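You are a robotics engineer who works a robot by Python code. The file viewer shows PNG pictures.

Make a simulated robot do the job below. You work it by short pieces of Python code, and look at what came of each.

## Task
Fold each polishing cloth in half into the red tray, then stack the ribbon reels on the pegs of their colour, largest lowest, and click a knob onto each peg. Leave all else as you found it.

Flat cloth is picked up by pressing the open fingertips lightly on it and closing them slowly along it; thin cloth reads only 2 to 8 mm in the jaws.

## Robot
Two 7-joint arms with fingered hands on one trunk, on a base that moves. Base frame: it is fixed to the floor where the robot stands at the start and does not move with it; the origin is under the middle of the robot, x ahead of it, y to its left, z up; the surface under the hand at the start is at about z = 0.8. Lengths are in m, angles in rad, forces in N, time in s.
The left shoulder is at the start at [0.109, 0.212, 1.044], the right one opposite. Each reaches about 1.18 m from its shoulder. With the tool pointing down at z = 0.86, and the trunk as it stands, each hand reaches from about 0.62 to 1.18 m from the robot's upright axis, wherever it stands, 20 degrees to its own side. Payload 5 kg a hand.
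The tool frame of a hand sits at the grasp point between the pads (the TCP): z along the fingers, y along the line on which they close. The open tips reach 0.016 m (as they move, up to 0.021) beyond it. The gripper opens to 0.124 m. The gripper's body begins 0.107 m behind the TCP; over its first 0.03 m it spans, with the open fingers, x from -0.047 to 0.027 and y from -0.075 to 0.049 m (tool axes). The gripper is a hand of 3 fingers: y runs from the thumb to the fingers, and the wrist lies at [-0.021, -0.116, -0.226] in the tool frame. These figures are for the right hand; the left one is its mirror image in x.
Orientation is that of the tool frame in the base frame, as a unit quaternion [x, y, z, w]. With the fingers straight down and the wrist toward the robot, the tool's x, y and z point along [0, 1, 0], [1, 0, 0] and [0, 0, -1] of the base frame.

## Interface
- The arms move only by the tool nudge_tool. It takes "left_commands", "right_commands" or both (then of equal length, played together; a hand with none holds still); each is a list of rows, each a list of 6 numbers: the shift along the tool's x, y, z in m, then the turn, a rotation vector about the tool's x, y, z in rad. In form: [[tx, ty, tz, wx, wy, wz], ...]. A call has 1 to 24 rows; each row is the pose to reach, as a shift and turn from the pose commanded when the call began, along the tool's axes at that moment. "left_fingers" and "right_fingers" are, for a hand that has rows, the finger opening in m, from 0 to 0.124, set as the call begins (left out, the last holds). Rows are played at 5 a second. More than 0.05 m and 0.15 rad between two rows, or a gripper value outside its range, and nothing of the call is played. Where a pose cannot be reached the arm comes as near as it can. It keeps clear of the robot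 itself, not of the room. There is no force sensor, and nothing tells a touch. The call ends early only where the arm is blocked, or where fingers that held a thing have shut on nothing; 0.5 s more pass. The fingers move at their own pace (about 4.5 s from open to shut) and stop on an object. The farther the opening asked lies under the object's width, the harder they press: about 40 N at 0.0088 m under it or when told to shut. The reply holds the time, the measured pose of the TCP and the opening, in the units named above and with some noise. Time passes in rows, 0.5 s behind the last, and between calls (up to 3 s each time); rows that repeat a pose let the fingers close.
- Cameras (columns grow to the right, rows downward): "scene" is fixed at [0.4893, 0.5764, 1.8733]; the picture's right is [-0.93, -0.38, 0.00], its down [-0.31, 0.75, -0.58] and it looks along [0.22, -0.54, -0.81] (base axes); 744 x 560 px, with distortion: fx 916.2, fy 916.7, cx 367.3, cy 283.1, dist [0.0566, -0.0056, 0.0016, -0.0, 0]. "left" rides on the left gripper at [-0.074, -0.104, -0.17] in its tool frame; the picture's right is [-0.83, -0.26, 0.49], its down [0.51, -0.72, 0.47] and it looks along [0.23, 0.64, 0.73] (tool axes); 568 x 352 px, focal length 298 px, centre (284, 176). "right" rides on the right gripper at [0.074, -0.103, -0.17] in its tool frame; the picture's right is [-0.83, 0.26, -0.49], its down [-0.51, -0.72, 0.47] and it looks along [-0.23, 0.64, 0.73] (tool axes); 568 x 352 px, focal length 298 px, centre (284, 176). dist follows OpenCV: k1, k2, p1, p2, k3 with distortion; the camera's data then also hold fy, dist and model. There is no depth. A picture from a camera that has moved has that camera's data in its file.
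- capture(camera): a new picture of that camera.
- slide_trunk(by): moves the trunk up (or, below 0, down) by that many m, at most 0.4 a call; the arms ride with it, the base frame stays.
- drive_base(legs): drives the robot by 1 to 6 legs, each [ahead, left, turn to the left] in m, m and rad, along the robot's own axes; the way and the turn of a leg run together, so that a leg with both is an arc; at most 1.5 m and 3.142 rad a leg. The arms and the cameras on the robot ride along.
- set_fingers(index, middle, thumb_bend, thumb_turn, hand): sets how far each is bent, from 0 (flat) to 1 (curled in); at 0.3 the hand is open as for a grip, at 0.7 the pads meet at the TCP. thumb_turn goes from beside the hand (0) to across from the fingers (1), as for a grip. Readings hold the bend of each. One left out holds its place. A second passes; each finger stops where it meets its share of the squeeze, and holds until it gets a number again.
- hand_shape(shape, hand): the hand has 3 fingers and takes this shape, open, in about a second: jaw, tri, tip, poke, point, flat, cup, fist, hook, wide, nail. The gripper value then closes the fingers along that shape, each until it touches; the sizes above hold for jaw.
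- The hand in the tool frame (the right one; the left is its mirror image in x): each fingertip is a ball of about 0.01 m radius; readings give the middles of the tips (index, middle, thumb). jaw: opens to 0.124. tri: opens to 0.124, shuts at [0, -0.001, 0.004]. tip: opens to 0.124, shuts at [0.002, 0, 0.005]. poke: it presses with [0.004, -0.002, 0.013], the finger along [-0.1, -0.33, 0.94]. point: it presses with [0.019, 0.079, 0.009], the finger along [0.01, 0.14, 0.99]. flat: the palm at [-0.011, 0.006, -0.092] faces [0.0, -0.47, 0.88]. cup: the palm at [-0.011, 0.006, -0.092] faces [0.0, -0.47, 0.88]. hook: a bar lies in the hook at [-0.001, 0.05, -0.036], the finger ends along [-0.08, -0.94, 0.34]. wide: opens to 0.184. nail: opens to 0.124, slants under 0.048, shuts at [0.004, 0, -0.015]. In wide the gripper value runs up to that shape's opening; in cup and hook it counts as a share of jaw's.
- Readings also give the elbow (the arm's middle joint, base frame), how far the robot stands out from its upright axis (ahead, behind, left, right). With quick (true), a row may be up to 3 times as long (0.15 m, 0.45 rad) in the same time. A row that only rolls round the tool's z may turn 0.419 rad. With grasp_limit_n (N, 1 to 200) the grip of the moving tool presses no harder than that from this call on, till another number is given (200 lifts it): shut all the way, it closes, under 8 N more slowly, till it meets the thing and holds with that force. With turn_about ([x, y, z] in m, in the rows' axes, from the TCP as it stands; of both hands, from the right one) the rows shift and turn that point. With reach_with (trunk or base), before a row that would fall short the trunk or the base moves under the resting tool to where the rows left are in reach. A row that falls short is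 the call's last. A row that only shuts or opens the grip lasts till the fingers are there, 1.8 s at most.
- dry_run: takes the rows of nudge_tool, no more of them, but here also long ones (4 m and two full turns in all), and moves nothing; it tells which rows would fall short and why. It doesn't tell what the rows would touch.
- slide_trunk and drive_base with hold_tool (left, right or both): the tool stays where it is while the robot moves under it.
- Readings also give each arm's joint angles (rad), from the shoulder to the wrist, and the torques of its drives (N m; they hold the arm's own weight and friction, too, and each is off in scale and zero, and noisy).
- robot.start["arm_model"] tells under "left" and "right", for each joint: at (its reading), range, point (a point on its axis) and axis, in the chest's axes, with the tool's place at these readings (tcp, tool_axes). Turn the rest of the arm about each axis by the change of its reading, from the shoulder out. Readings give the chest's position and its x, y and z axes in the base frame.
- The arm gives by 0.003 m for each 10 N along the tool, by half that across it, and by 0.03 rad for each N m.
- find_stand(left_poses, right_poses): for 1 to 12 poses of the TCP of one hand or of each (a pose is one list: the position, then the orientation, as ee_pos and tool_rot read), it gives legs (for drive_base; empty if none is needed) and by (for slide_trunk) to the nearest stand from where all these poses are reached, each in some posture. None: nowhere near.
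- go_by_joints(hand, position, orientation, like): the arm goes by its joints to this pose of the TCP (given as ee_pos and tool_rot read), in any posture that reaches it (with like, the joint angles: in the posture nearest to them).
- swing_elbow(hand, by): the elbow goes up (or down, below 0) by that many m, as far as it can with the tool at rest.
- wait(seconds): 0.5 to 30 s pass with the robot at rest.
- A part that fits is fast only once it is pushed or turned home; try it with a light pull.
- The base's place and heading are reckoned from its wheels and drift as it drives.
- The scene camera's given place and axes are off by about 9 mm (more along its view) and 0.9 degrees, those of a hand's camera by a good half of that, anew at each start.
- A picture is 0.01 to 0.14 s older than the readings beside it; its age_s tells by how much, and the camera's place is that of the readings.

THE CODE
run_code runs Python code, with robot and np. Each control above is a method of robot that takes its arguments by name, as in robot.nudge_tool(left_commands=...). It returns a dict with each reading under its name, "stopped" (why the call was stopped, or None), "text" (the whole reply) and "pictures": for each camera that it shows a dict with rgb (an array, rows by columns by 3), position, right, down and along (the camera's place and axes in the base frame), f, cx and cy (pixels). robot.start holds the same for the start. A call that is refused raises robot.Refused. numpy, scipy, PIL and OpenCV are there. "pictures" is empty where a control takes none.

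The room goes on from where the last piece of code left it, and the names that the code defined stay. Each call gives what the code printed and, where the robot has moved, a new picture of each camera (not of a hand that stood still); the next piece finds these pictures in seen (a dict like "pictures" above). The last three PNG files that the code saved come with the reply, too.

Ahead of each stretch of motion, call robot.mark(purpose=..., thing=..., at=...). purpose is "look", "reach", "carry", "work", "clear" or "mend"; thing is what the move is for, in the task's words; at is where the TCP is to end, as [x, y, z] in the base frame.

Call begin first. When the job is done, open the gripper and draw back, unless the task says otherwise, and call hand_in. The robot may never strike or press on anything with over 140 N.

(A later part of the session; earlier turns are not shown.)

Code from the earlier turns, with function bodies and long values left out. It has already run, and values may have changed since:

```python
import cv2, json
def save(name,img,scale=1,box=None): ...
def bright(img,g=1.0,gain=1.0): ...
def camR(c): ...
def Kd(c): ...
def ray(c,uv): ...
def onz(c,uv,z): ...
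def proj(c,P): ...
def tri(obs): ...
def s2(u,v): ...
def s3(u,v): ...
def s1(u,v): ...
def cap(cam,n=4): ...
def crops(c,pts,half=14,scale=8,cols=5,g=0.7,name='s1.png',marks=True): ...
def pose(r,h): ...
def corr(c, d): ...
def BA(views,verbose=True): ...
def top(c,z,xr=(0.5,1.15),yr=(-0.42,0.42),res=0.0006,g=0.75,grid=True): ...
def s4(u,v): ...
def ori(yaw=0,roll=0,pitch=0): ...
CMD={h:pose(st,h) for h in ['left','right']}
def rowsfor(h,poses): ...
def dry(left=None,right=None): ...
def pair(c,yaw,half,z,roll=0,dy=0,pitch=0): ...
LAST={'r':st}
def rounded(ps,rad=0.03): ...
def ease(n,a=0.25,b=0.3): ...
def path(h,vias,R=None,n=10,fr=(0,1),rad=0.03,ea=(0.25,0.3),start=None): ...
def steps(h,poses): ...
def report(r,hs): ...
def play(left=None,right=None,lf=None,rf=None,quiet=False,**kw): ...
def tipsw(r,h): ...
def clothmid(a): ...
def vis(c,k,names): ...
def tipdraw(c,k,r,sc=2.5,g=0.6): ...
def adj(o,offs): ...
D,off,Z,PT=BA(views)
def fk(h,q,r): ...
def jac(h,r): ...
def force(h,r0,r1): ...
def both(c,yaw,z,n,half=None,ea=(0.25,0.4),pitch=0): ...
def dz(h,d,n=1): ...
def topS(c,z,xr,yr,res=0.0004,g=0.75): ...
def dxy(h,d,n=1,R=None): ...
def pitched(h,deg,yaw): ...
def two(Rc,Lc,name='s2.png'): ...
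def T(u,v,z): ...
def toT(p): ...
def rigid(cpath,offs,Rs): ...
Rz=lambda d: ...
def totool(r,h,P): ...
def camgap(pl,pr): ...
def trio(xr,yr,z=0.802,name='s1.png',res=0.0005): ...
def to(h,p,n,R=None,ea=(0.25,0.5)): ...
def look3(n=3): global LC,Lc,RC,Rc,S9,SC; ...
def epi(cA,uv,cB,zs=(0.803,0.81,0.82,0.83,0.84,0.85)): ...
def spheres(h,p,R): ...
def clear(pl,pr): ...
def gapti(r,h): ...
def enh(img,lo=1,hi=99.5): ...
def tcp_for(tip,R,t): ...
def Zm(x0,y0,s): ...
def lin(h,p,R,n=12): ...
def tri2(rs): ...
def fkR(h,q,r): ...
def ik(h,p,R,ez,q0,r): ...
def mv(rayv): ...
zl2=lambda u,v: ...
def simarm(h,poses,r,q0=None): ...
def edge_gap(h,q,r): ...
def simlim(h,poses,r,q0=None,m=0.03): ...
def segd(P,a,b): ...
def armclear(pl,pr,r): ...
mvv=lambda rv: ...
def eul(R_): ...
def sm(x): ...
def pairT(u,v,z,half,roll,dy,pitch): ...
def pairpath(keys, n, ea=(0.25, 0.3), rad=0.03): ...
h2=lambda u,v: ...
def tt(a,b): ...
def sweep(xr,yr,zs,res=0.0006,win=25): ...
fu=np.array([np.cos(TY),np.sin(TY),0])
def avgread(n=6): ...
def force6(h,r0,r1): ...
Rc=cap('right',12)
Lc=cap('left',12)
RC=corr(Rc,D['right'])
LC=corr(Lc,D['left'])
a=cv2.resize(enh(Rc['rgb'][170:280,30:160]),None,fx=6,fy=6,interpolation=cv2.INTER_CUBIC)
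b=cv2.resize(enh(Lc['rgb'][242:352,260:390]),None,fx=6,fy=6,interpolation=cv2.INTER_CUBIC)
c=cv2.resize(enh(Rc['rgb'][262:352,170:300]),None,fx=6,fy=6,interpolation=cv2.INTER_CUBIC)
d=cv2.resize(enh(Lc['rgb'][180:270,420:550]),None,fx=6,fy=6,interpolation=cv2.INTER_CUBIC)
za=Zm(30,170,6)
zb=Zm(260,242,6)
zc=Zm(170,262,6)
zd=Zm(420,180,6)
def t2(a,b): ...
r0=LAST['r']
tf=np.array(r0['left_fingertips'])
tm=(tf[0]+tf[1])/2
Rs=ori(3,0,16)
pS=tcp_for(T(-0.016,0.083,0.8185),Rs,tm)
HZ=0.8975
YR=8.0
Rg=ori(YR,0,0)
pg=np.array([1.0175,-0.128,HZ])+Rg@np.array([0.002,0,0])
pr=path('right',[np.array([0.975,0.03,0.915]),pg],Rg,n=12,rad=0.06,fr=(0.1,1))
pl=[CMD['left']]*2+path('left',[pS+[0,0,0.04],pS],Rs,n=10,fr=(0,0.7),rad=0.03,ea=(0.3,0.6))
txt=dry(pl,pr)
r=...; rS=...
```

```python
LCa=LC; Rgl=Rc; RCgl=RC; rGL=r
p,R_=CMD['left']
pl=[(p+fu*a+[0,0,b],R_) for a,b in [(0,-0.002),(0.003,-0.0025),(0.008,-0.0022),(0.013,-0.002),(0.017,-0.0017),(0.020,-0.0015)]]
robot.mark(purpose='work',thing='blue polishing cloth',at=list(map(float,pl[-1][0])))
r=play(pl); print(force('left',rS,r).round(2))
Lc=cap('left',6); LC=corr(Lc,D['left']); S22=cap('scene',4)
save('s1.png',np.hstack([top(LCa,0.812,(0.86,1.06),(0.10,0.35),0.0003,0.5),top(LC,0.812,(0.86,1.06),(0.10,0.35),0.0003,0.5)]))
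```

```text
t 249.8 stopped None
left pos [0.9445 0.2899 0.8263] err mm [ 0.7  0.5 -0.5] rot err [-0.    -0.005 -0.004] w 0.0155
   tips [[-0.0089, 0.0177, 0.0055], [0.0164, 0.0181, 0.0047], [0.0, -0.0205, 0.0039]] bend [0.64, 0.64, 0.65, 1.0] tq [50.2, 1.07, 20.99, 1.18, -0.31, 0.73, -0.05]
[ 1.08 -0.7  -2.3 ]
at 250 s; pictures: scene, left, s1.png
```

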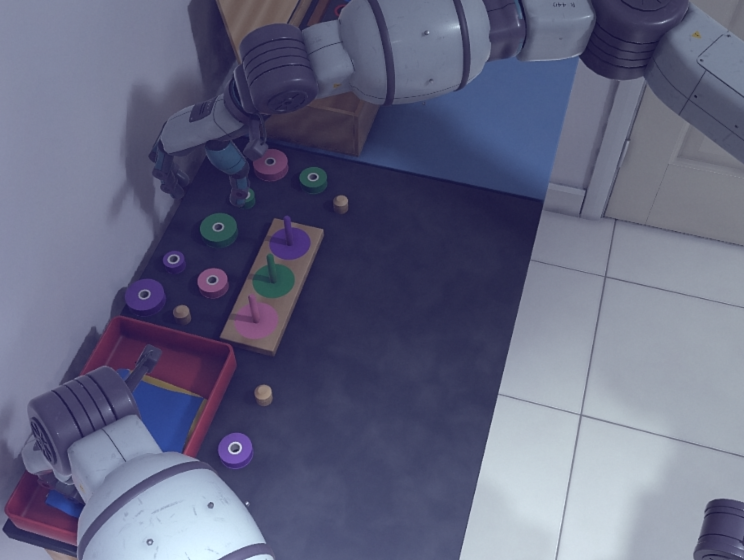

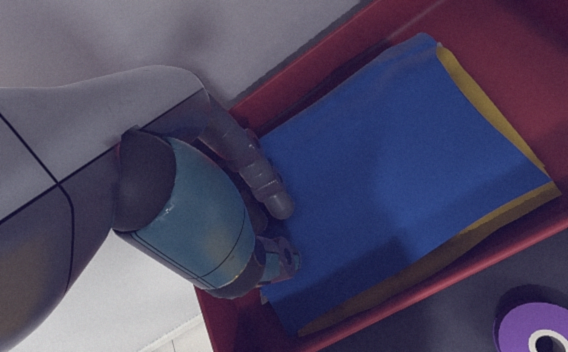

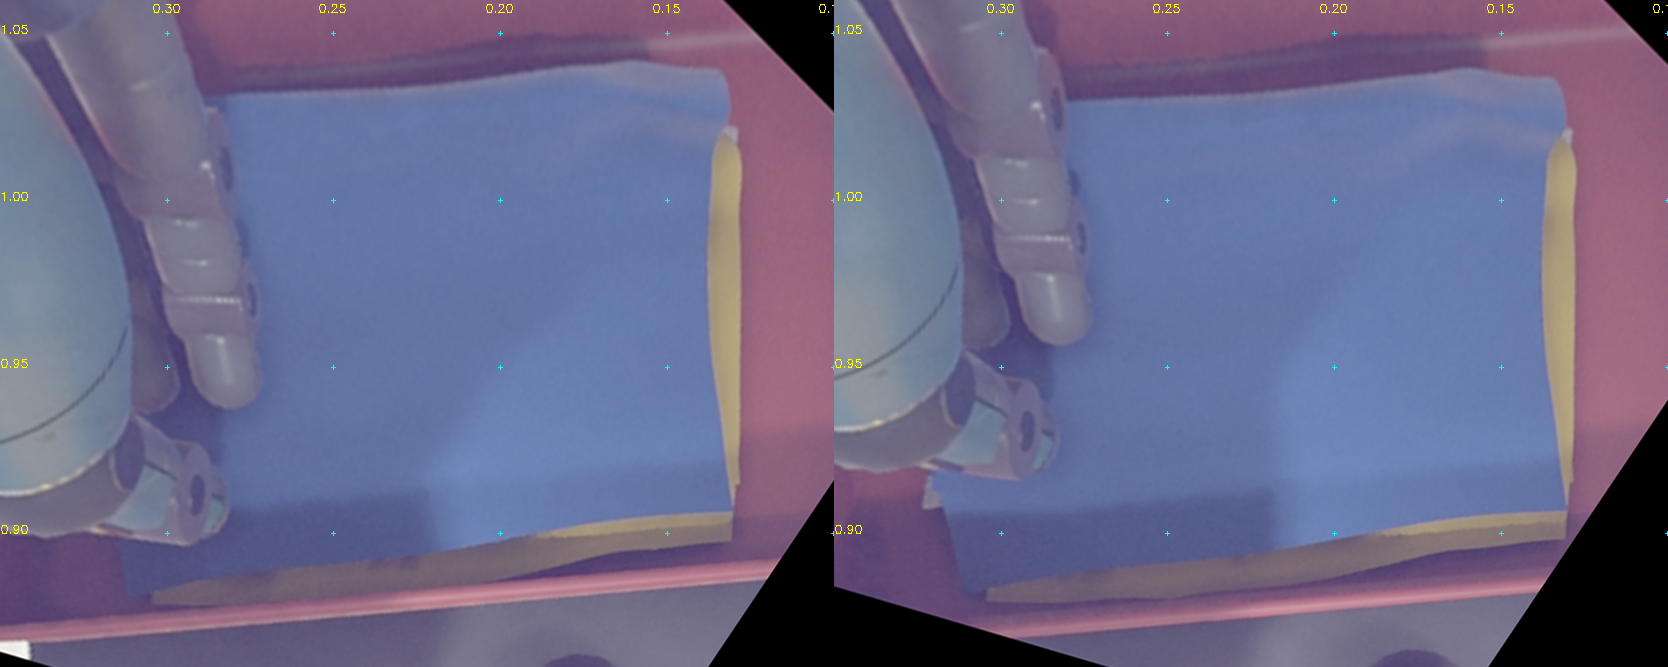

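```python
LCb=LC; rS2=LAST['r']
p,R_=CMD['left']
pl=[(p+fu*a+[0,0,b],R_) for a,b in [(0,-0.0028),(0.003,-0.003),(0.007,-0.003),(0.011,-0.003),(0.014,-0.003)]]
r=play(pl); print(force('left',rS2,r).round(2),force('left',rS,r).round(2),tipsw(r,'left').round(4))
Lc=cap('left',6); LC=corr(Lc,D['left']); S23=cap('scene',4)
save('s1.png',np.hstack([top(LCb,0.812,(0.86,1.06),(0.10,0.35),0.0003,0.5),top(LC,0.812,(0.86,1.06),(0.10,0.35),0.0003,0.5)]))
```

```text
t 251.1 stopped None
left pos [0.9585 0.2907 0.8244] err mm [ 0.8 -0.1  0.6] rot err [-0.    -0.005 -0.004] w 0.0155
   tips [[-0.0089, 0.0177, 0.0055], [0.0164, 0.0181, 0.0047], [0.0, -0.0205, 0.0039]] bend [0.64, 0.65, 0.65, 1.0] tq [50.63, 0.68, 19.11, 1.45, -0.23, 0.73, -0.06]
[0.14 0.21 0.53] [ 1.19 -0.48 -1.76] [[0.9745 0.2826 0.8143]
 [0.9738 0.3079 0.815 ]
 [0.9377 0.2897 0.8262]]
at 251 s; pictures: scene, left, s1.png
```

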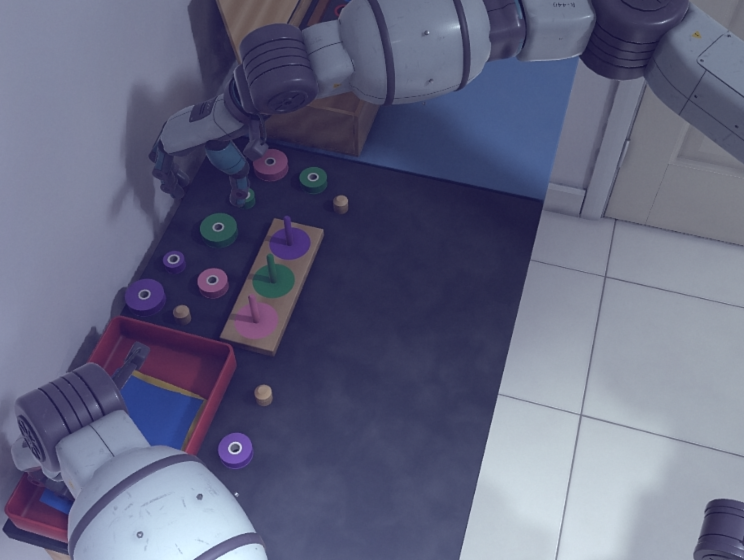

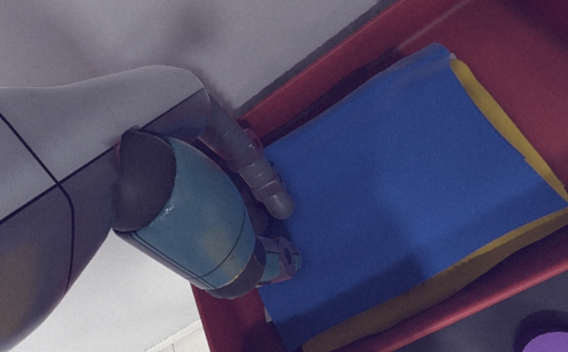

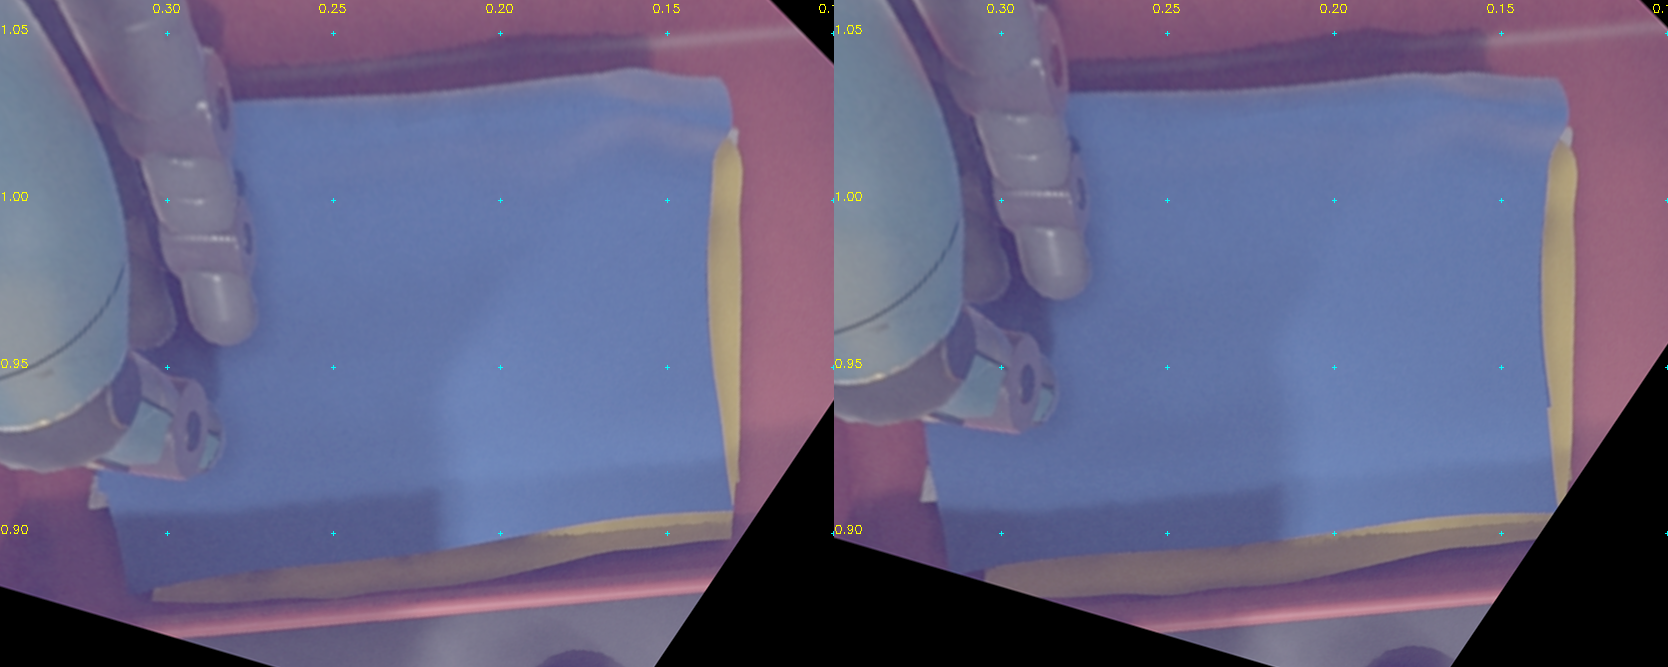

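```python
Rgl=cap('right',12); RCgl=corr(Rgl,D['right'])
save('s1.png',enh(top(RCgl,0.80,(0.90,1.16),(-0.20,0.14),0.0003,0.6)))
save('s2.png',enh(bright(Rgl['rgb'],0.7)),2.5)
print(RCgl['position'])
```

```text
[ 0.9057 -0.0667  1.0701]
at 251 s; pictures: s1.png, s2.png
```

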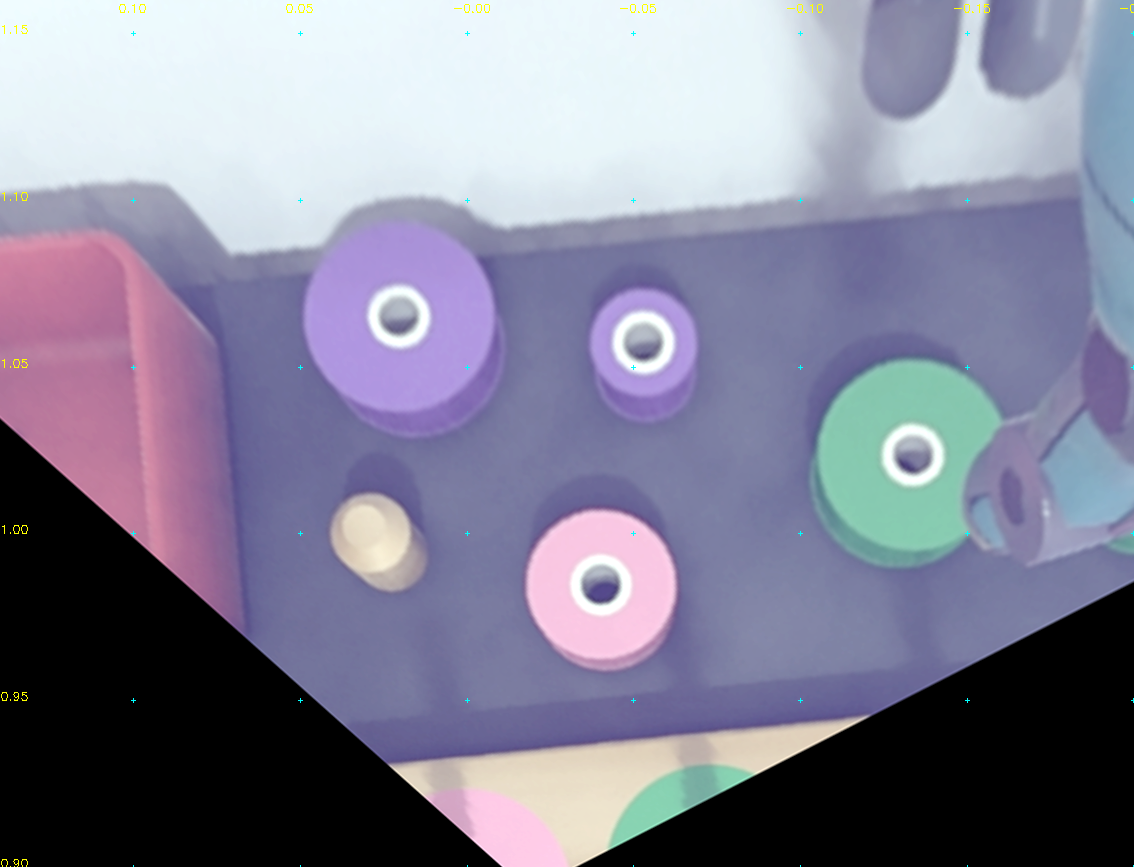

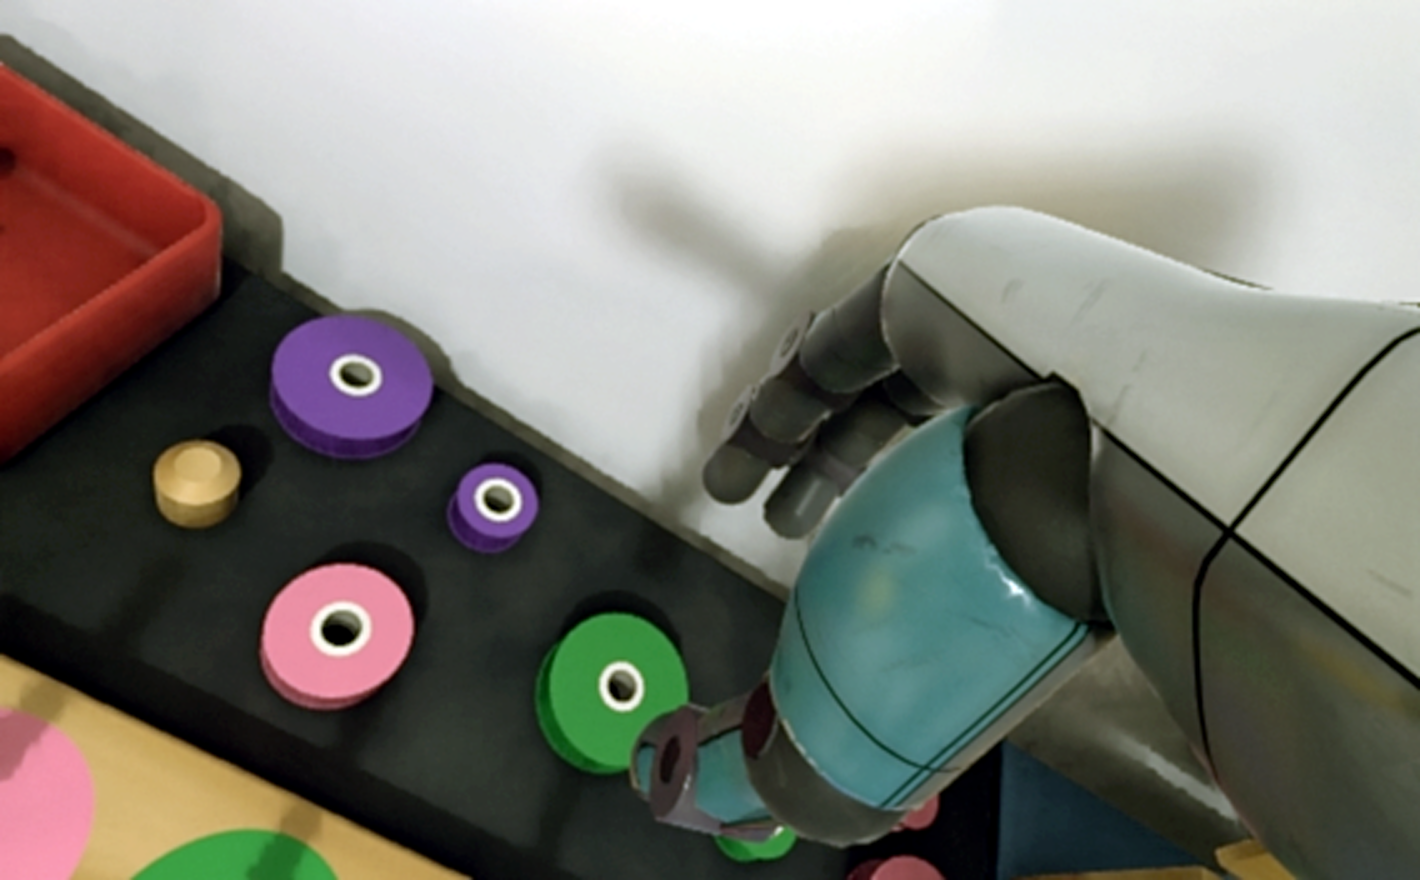

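```python
LCc=LC; rS3=LAST['r']
p,R_=CMD['left']
pl=[(p+fu*a+[0,0,b],R_) for a,b in [(0.002,0),(0.006,0),(0.010,0.0002),(0.014,0.0004),(0.017,0.0005),(0.019,0.0005)]]
r=play(pl); print(force('left',rS2,r).round(2),tipsw(r,'left').round(4))
Lc=cap('left',6); LC=corr(Lc,D['left']); S24=cap('scene',4)
save('s1.png',np.hstack([top(LCc,0.812,(0.86,1.06),(0.10,0.35),0.0003,0.5),top(LC,0.812,(0.86,1.06),(0.10,0.35),0.0003,0.5)]))
```

```text
t 252.8 stopped None
left pos [0.9773 0.2925 0.8253] err mm [ 0.7 -0.1  1. ] rot err [ 0.    -0.011 -0.002] w 0.0152
   tips [[-0.0089, 0.0177, 0.0055], [0.0148, 0.0172, 0.0055], [0.0, -0.0205, 0.0039]] bend [0.64, 0.65, 0.65, 1.0] tq [50.36, 1.04, 17.82, 0.47, -0.44, 0.95, -0.12]
[-1.42 -0.5   1.66] [[0.9933 0.2844 0.8153]
 [0.9917 0.308  0.8154]
 [0.9565 0.2915 0.827 ]]
at 253 s; pictures: scene, left, s1.png
```

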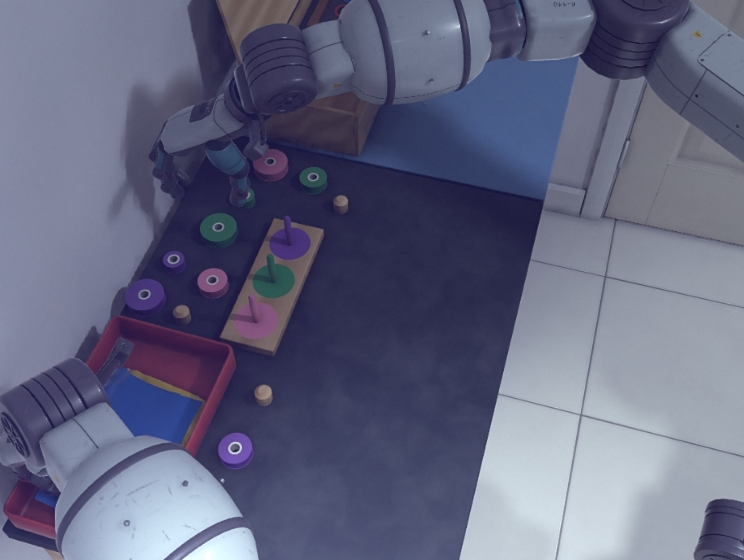

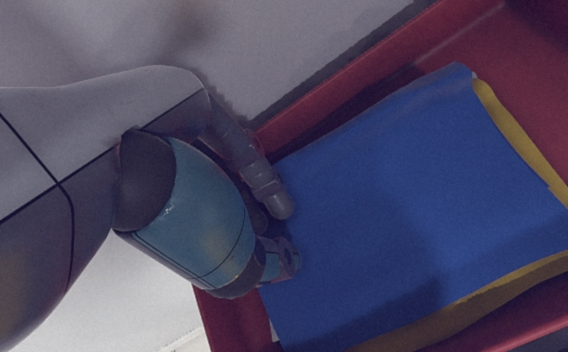

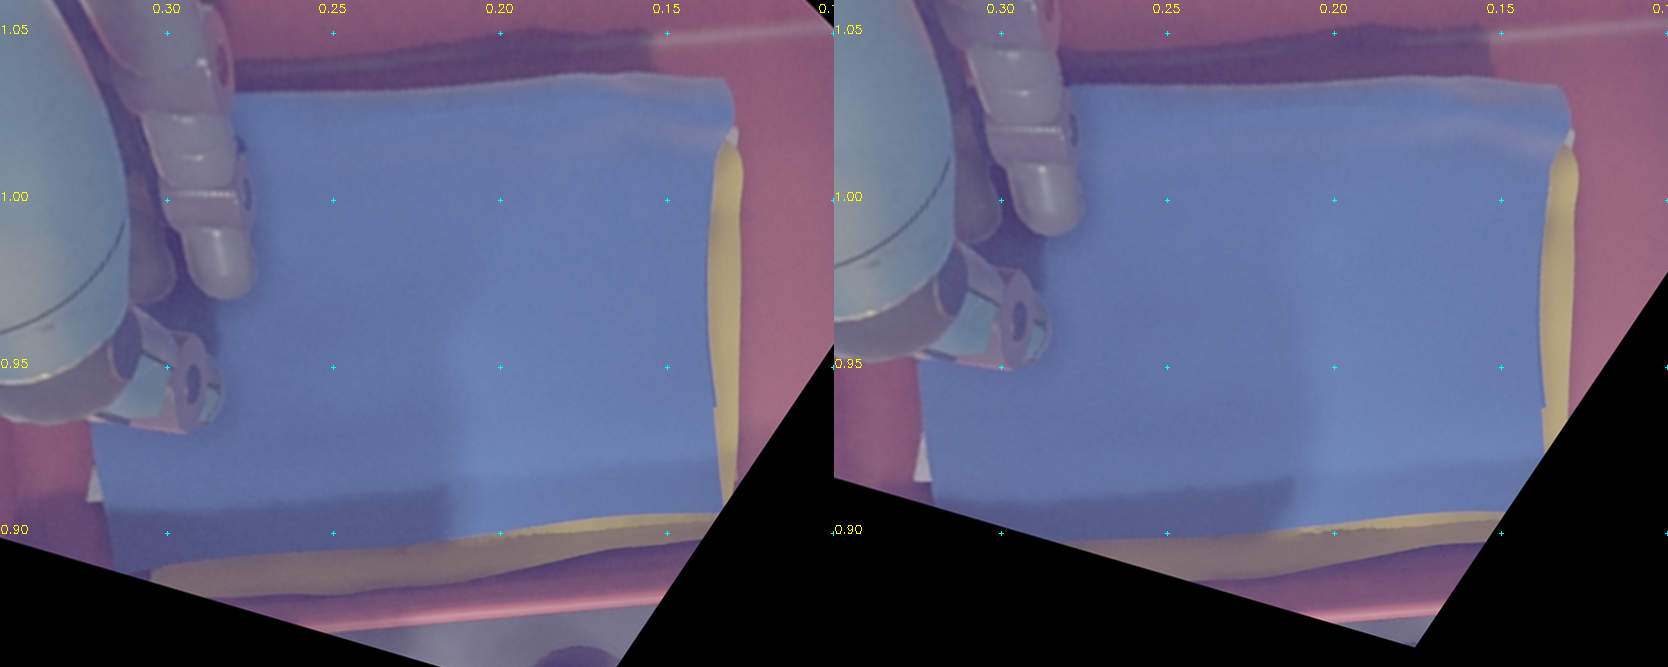

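```python
p,R_=CMD['left']; tf=np.array(LAST['r']['left_fingertips']); tm=(tf[0]+tf[1])/2
Rs=ori(3,0,18)
pS=tcp_for(T(-0.012,-0.012,0.8146),Rs,tm)
pl=path('left',[p+[0,0,0.03],pS+[0,0,0.032],pS],Rs,n=10,rad=0.02,ea=(0.2,0.45))
print(steps('left',pl),clear(pl,[CMD['right']]*10))
robot.mark(purpose='reach',thing='blue polishing cloth',at=list(map(float,pS)))
r=play(pl); rS=r; print(tipsw(r,'left').round(4))
Lc=cap('left',6); LC=corr(Lc,D['left']); S25=cap('scene',4)
save('s1.png',np.hstack([top(LC,0.812,(0.86,1.06),(0.10,0.35),0.0003,0.5),topS(S25,0.812,(0.86,1.06),(0.10,0.35),0.0003)]))
```

```text
(np.float64(0.02201651681690536), 0.005032193646740074) (np.float64(0.1483), 7, 0, 0)
t 255.2 stopped None
left pos [0.9388 0.1942 0.8253] err mm [0.8 0.  0.1] rot err [-0.004 -0.003  0.001] w 0.0158
   tips [[-0.0089, 0.0177, 0.0055], [0.0158, 0.0171, 0.0047], [0.0, -0.0205, 0.0039]] bend [0.64, 0.64, 0.65, 1.0] tq [52.1, 1.07, 19.88, 1.34, -0.42, 0.69, 0.0]
[[0.9544 0.1861 0.8147]
 [0.9528 0.2107 0.8155]
 [0.9181 0.1931 0.8279]]
at 255 s; pictures: scene, left, s1.png
```

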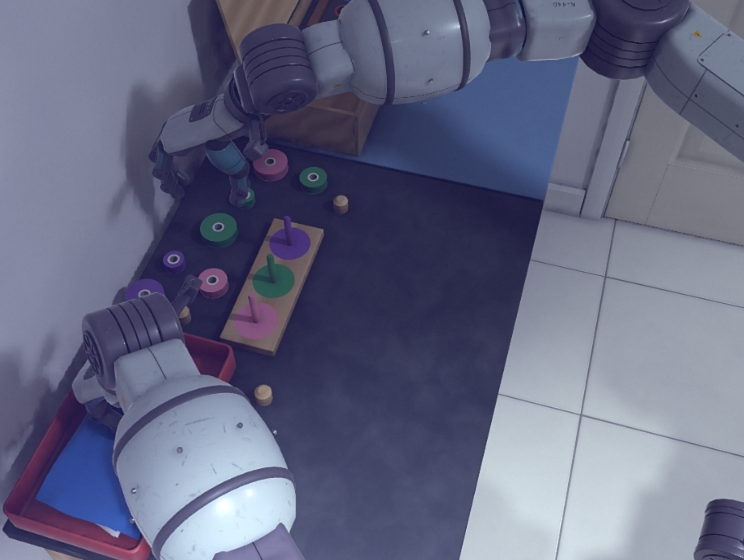

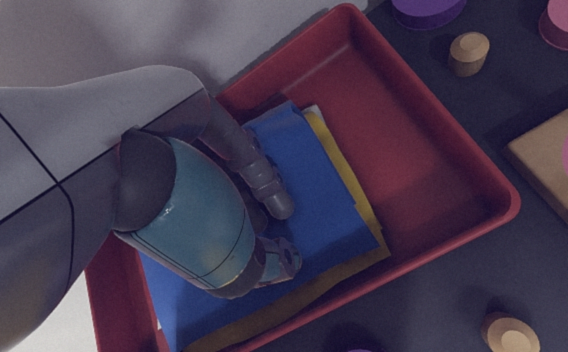

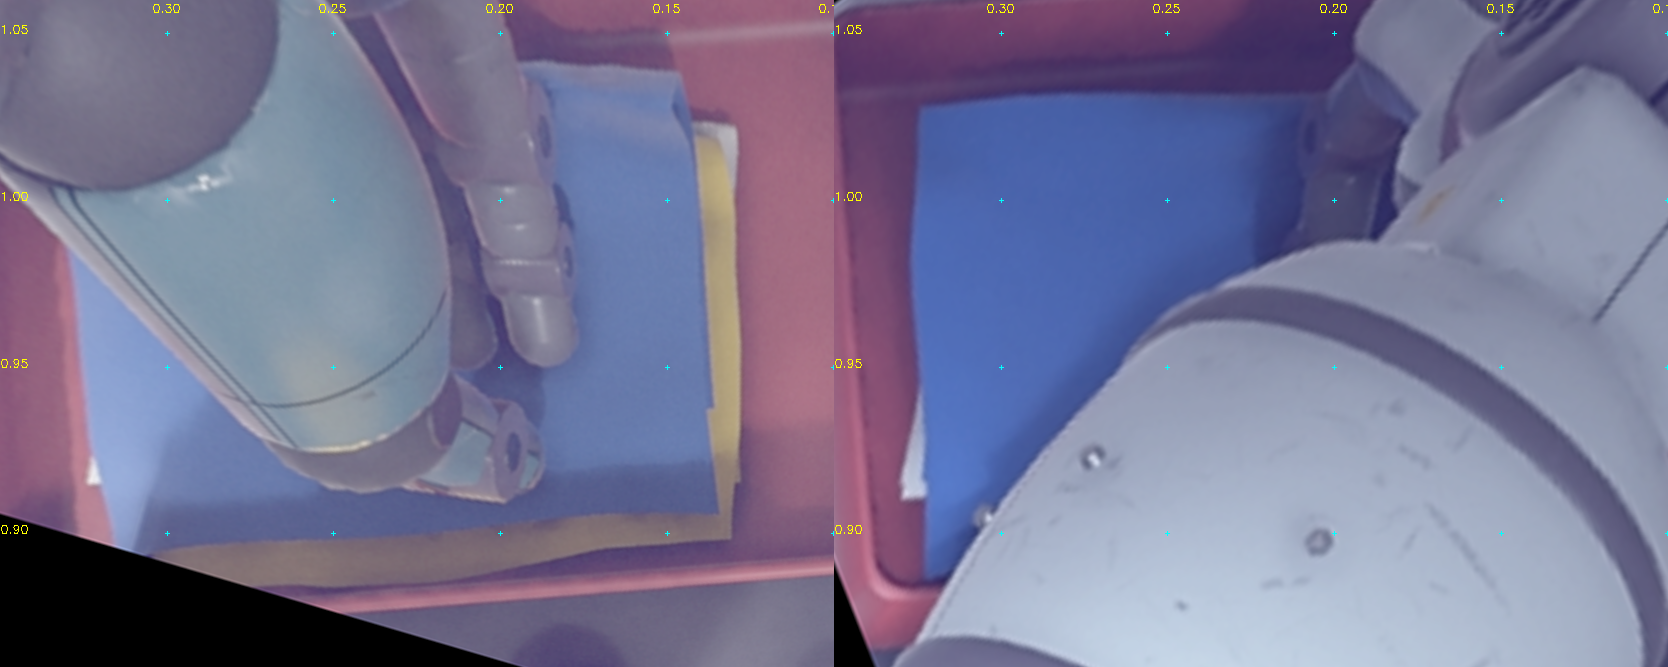

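```python
def stroke(L_,dzz,n=4):
    global Lc,LC
    LCp=LC; r0=LAST['r']; p,R_=CMD['left']
    pl=[(p+fu*L_*s_+[0,0,dzz*min(1,2.5*(i+1)/n)],R_) for i,s_ in enumerate(ease(n,0.3,0.3))]
    robot.mark(purpose='work',thing='blue polishing cloth',at=list(map(float,pl[-1][0])))
    r=play(pl); print(force('left',r0,r).round(2),force('left',rS,r).round(2),[np.r_[toT(w),w[2]].round(4) for w in tipsw(r,'left')])
    Lc=cap('left',6); LC=corr(Lc,D['left'])
    save('s1.png',np.hstack([top(LCp,0.812,(0.86,1.06),(0.10,0.35),0.0003,0.5),top(LC,0.812,(0.86,1.06),(0.10,0.35),0.0003,0.5)]))
stroke(0.013,-0.0008)
```

```text
t 256.3 stopped None
left pos [0.9515 0.1961 0.8248] err mm [0.6 0.7 0.4] rot err [-0.004 -0.003  0.001] w 0.0158
   tips [[-0.0089, 0.0177, 0.0055], [0.0158, 0.0171, 0.0047], [0.0, -0.0205, 0.0039]] bend [0.64, 0.64, 0.65, 1.0] tq [51.93, 0.39, 19.57, 1.03, -0.37, 0.71, -0.04]
[-0.19  0.37  0.42] [-0.19  0.37  0.42] [array([ 0.0014, -0.0233,  0.8142]), array([0.0021, 0.0014, 0.815 ]), array([-0.0341, -0.0127,  0.8274])]
at 256 s; pictures: scene, left, s1.png
```

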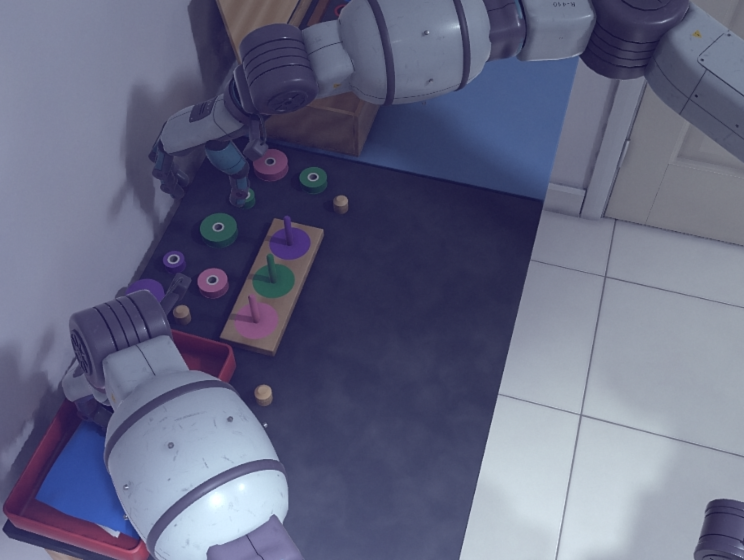

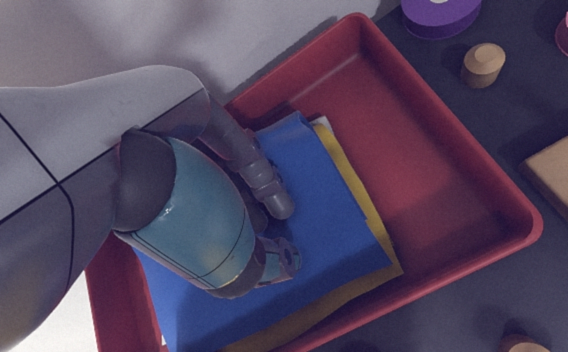

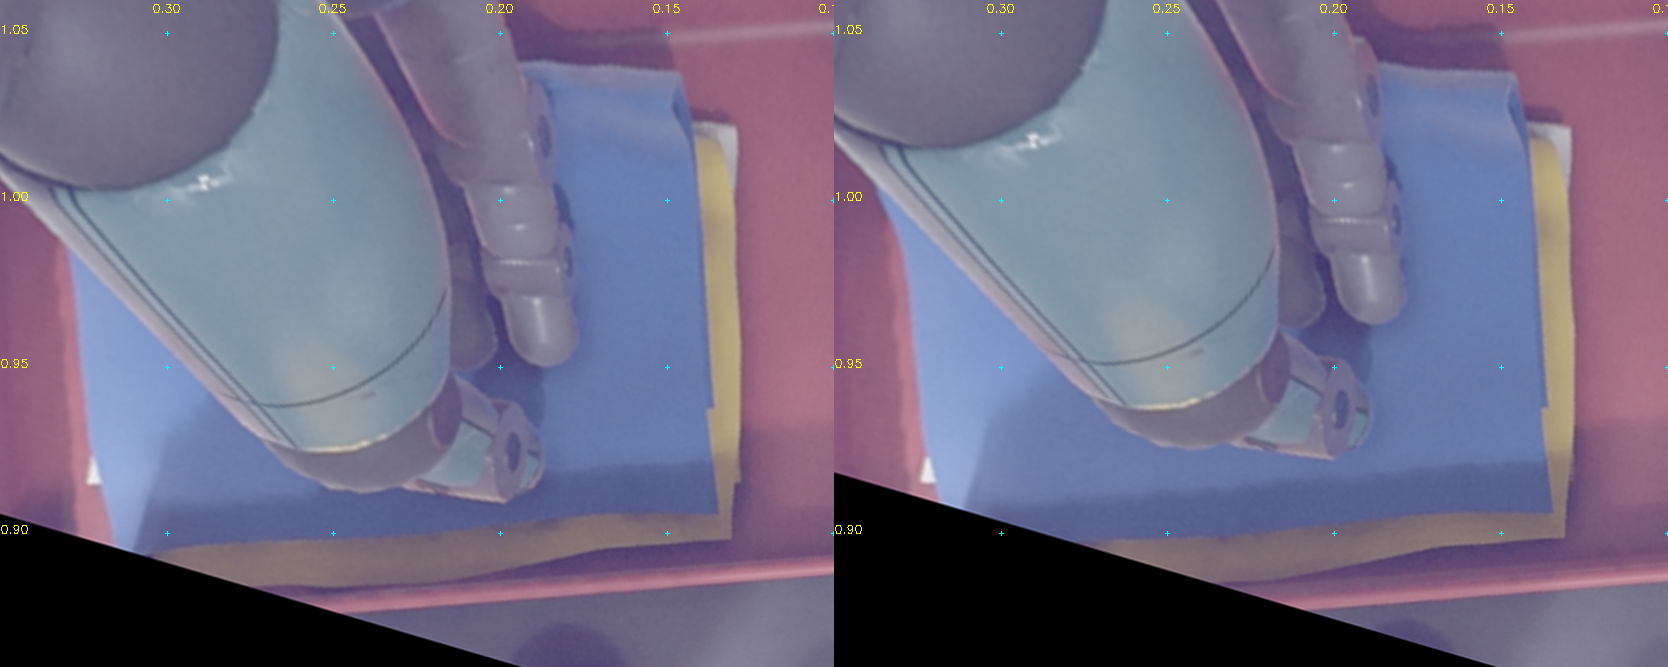

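```python
stroke(0.013,-0.0013)
```

```text
t 257.4 stopped None
left pos [0.9642 0.197  0.8236] err mm [0.3 0.3 0.5] rot err [-0.004 -0.003  0.001] w 0.0158
   tips [[-0.0089, 0.0177, 0.0055], [0.0158, 0.0171, 0.0047], [0.0, -0.0205, 0.0039]] bend [0.65, 0.64, 0.65, 1.0] tq [53.91, 0.48, 19.23, 0.47, -0.38, 0.72, -0.11]
[ 0.09 -0.43 -1.69] [-0.1  -0.07 -1.27] [array([ 0.0141, -0.0236,  0.813 ]), array([0.0149, 0.0011, 0.8138]), array([-0.0214, -0.0131,  0.8262])]
at 257 s; pictures: scene, left, s1.png
```

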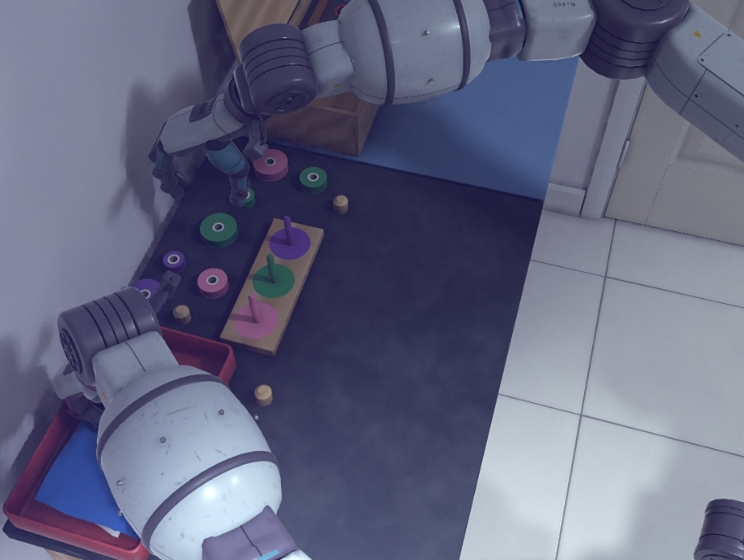

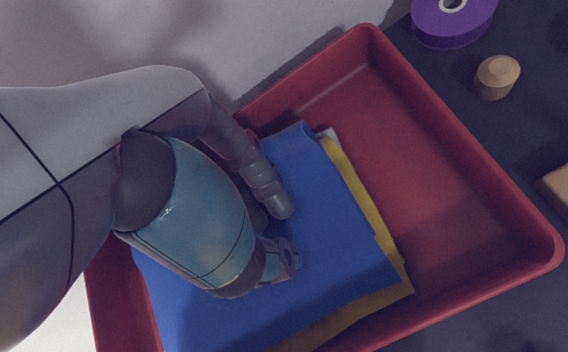

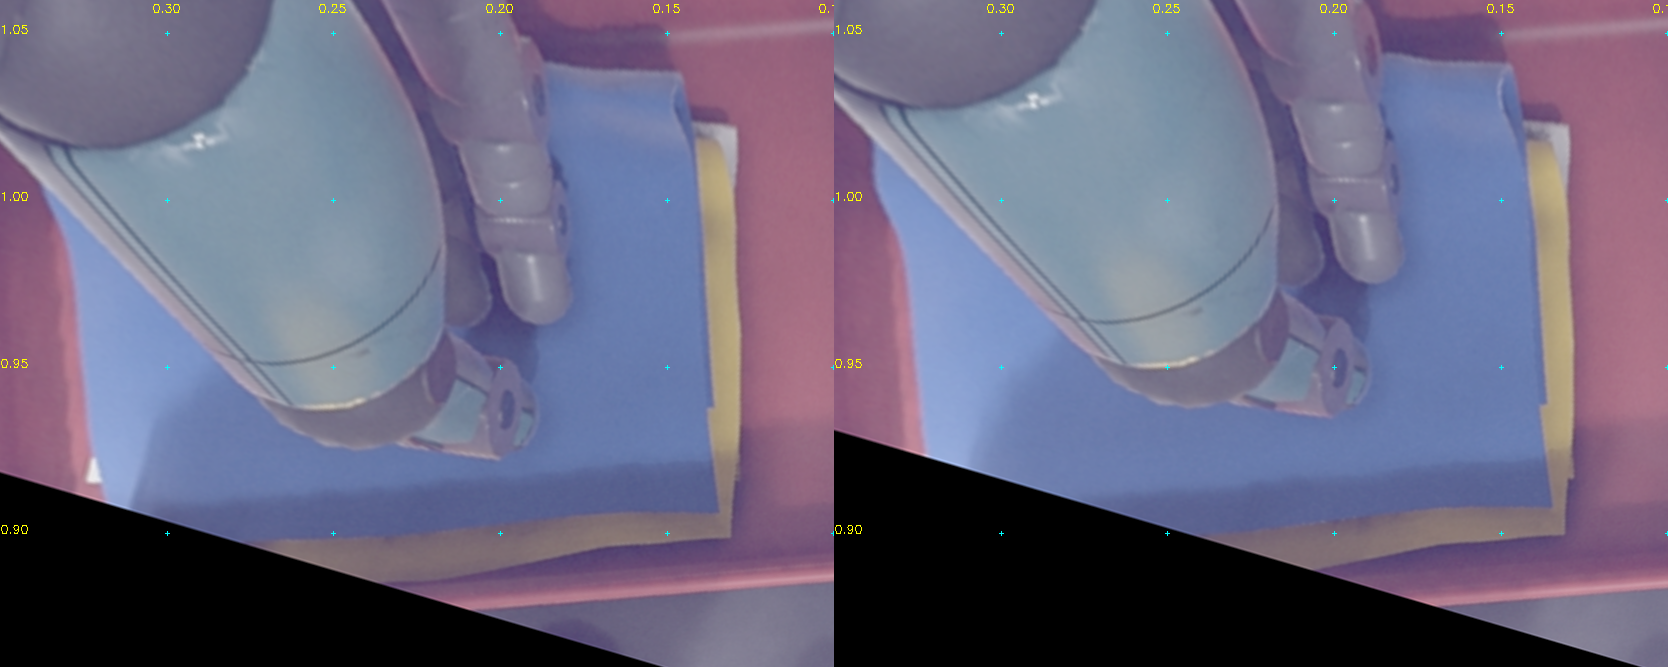

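```python
p,R_=CMD['left']
Rk=ori(3,0,8); pk=T(-0.05,-0.02,0.872)
pl=path('left',[p+[0,0,0.03],pk],Rk,n=6,fr=(0.3,1),rad=0.02,ea=(0.3,0.35))
print(steps('left',pl),clear(pl,[CMD['right']]*6))
robot.mark(purpose='reach',thing='blue polishing cloth',at=list(map(float,T(-0.05,-0.02,0.822))))
r=play(pl,quiet=True)
r=robot.hand_shape(shape='poke',hand='left'); LAST['r']=r; report(r,['left'])
print([np.r_[toT(w),w[2]].round(4) for w in tipsw(r,'left')])
Lc=cap('left',6); LC=corr(Lc,D['left']); Rc=cap('right',4); S9=cap('scene',3)
save('s2.png',tipdraw(Lc,'left',r,2.5,0.55))
save('s1.png',top(LC,0.812,(0.86,1.06),(0.10,0.35),0.0003,0.5))
```

```text
(np.float64(0.01872916680554464), 0.0597569009061804) (np.float64(0.143), 3, 0, 0)
t 260.7 stopped None
left pos [0.9159 0.187  0.8719] err mm [ 0.2  0.8 -0.1] rot err [ 0.001 -0.004  0.001] w 0.0
   tips [[-0.0031, 0.0089, 0.0067], [0.0129, -0.0032, -0.0543], [-0.0157, -0.0013, -0.0441]] bend [0.64, 0.92, 1.0, 0.91] tq [48.03, -0.67, 21.55, -0.82, -0.54, 0.58, 0.0]
[array([-0.0419, -0.0227,  0.8641]), array([-0.045 , -0.0066,  0.9261]), array([-0.0457, -0.0352,  0.9158])]
at 261 s; pictures: scene, left, s2.png, s1.png
```

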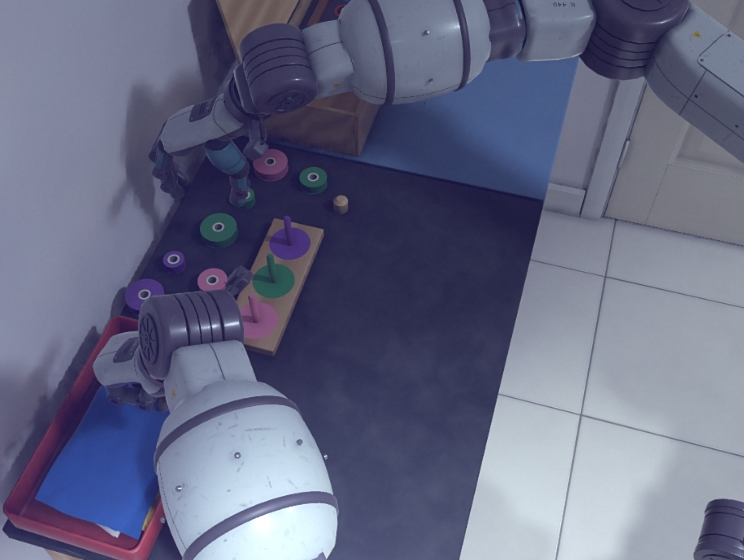

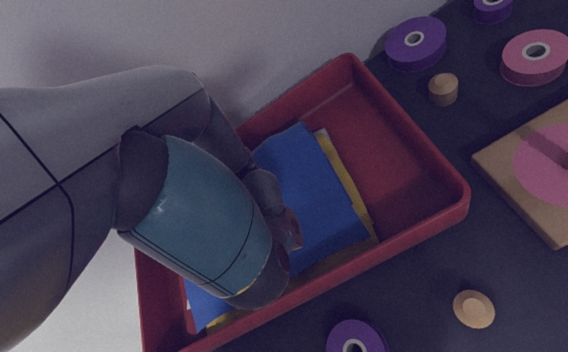

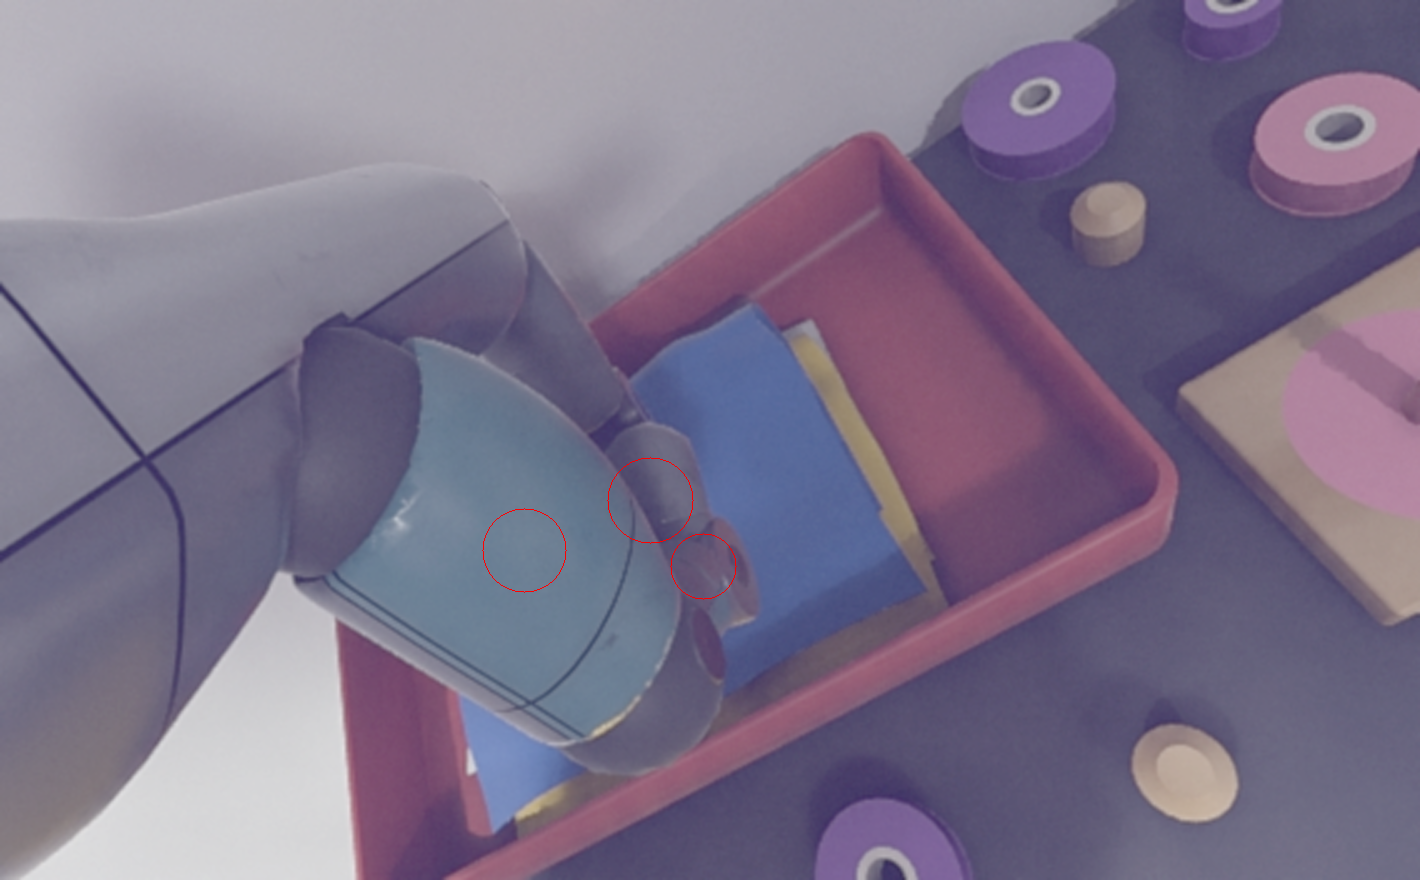

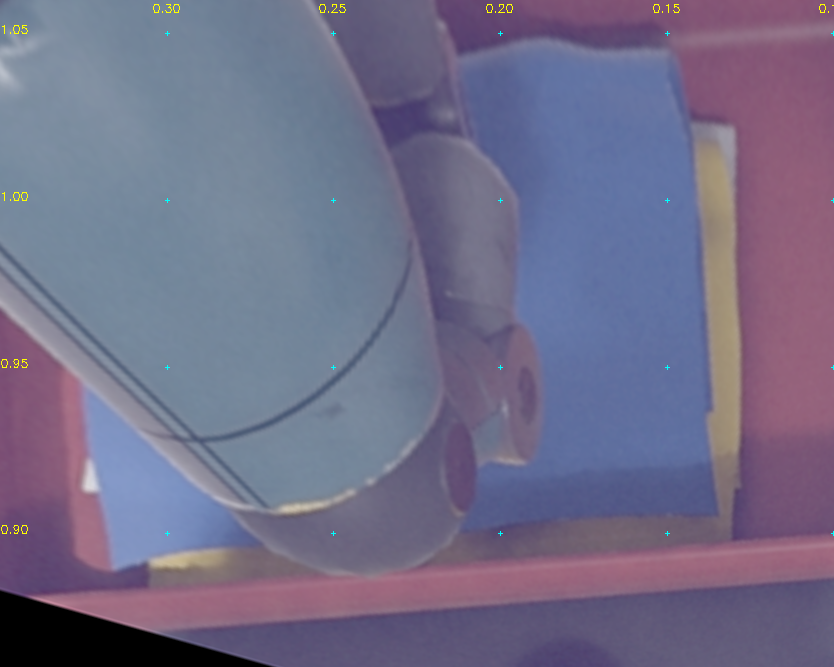

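```python
r=LAST['r']; p,R_=pose(r,'left')
def onplane_tool(c,uv,r,h,x):
    o,v=ray(c,uv); p,R_=pose(r,h); ot=R_.T@(o-p); vt=R_.T@v; return ot+vt*(x-ot[0])/vt[0]
zl_=Zm(0,0,2.5)
for x in (-0.022,-0.026,-0.03):
    print(x,onplane_tool(LC,zl_(742,578),r,'left',x).round(4),onplane_tool(LC,zl_(708,648),r,'left',x).round(4))
ti=np.array(r['left_fingertips'][0])
for pit in (8,14):
    Rk=ori(3,0,pit); pk=tcp_for(T(-0.048,-0.02,0.8115),Rk,ti)
    for t_ in [(-0.014,-0.026,-0.036),(-0.012,-0.048,-0.062)]:
        w=pk+Rk@np.array(t_); print(pit,toT(w).round(3),w[2].round(3))
```

```text
-0.022 [-0.022  -0.0161 -0.0192] [-0.022  -0.0439 -0.0504]
-0.026 [-0.026  -0.0229 -0.0309] [-0.026  -0.0486 -0.0597]
-0.03 [-0.03   -0.0298 -0.0426] [-0.03   -0.0533 -0.0689]
8 [-0.077 -0.03 ] 0.859
8 [-0.095 -0.027] 0.887
14 [-0.072 -0.03 ] 0.861
14 [-0.087 -0.027] 0.892
at 261 s; pictures: none, as the robot has not moved
```

```python
Rk=ori(3,0,11); pk=tcp_for(T(-0.048,-0.018,0.8125),Rk,ti)
pl=path('left',[pk+[0,0,0.02],pk],Rk,n=6,fr=(0,0.6),rad=0.01,ea=(0.25,0.7))
r=play(pl); rS=r; print([np.r_[toT(w),w[2]].round(4) for w in tipsw(r,'left')])
Lc=cap('left',6); LC=corr(Lc,D['left'])
save('s1.png',top(LC,0.812,(0.86,1.06),(0.10,0.35),0.0003,0.5))
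```

```text
t 262.3 stopped None
left pos [0.9109 0.1917 0.8206] err mm [ 1.   0.6 -0.2] rot err [-0.     0.001  0.002] w 0.0
   tips [[-0.0042, 0.0007, 0.0043], [0.0127, -0.0032, -0.0555], [-0.0089, -0.0039, -0.0503]] bend [0.71, 0.93, 1.0, 1.0] tq [48.39, 0.11, 21.11, 0.32, -0.62, 0.64, 0.01]
[array([-0.0546, -0.0183,  0.8162]), array([-0.0462, -0.0017,  0.8757]), array([-0.0488, -0.0232,  0.8707])]
at 262 s; pictures: scene, left, s1.png
```

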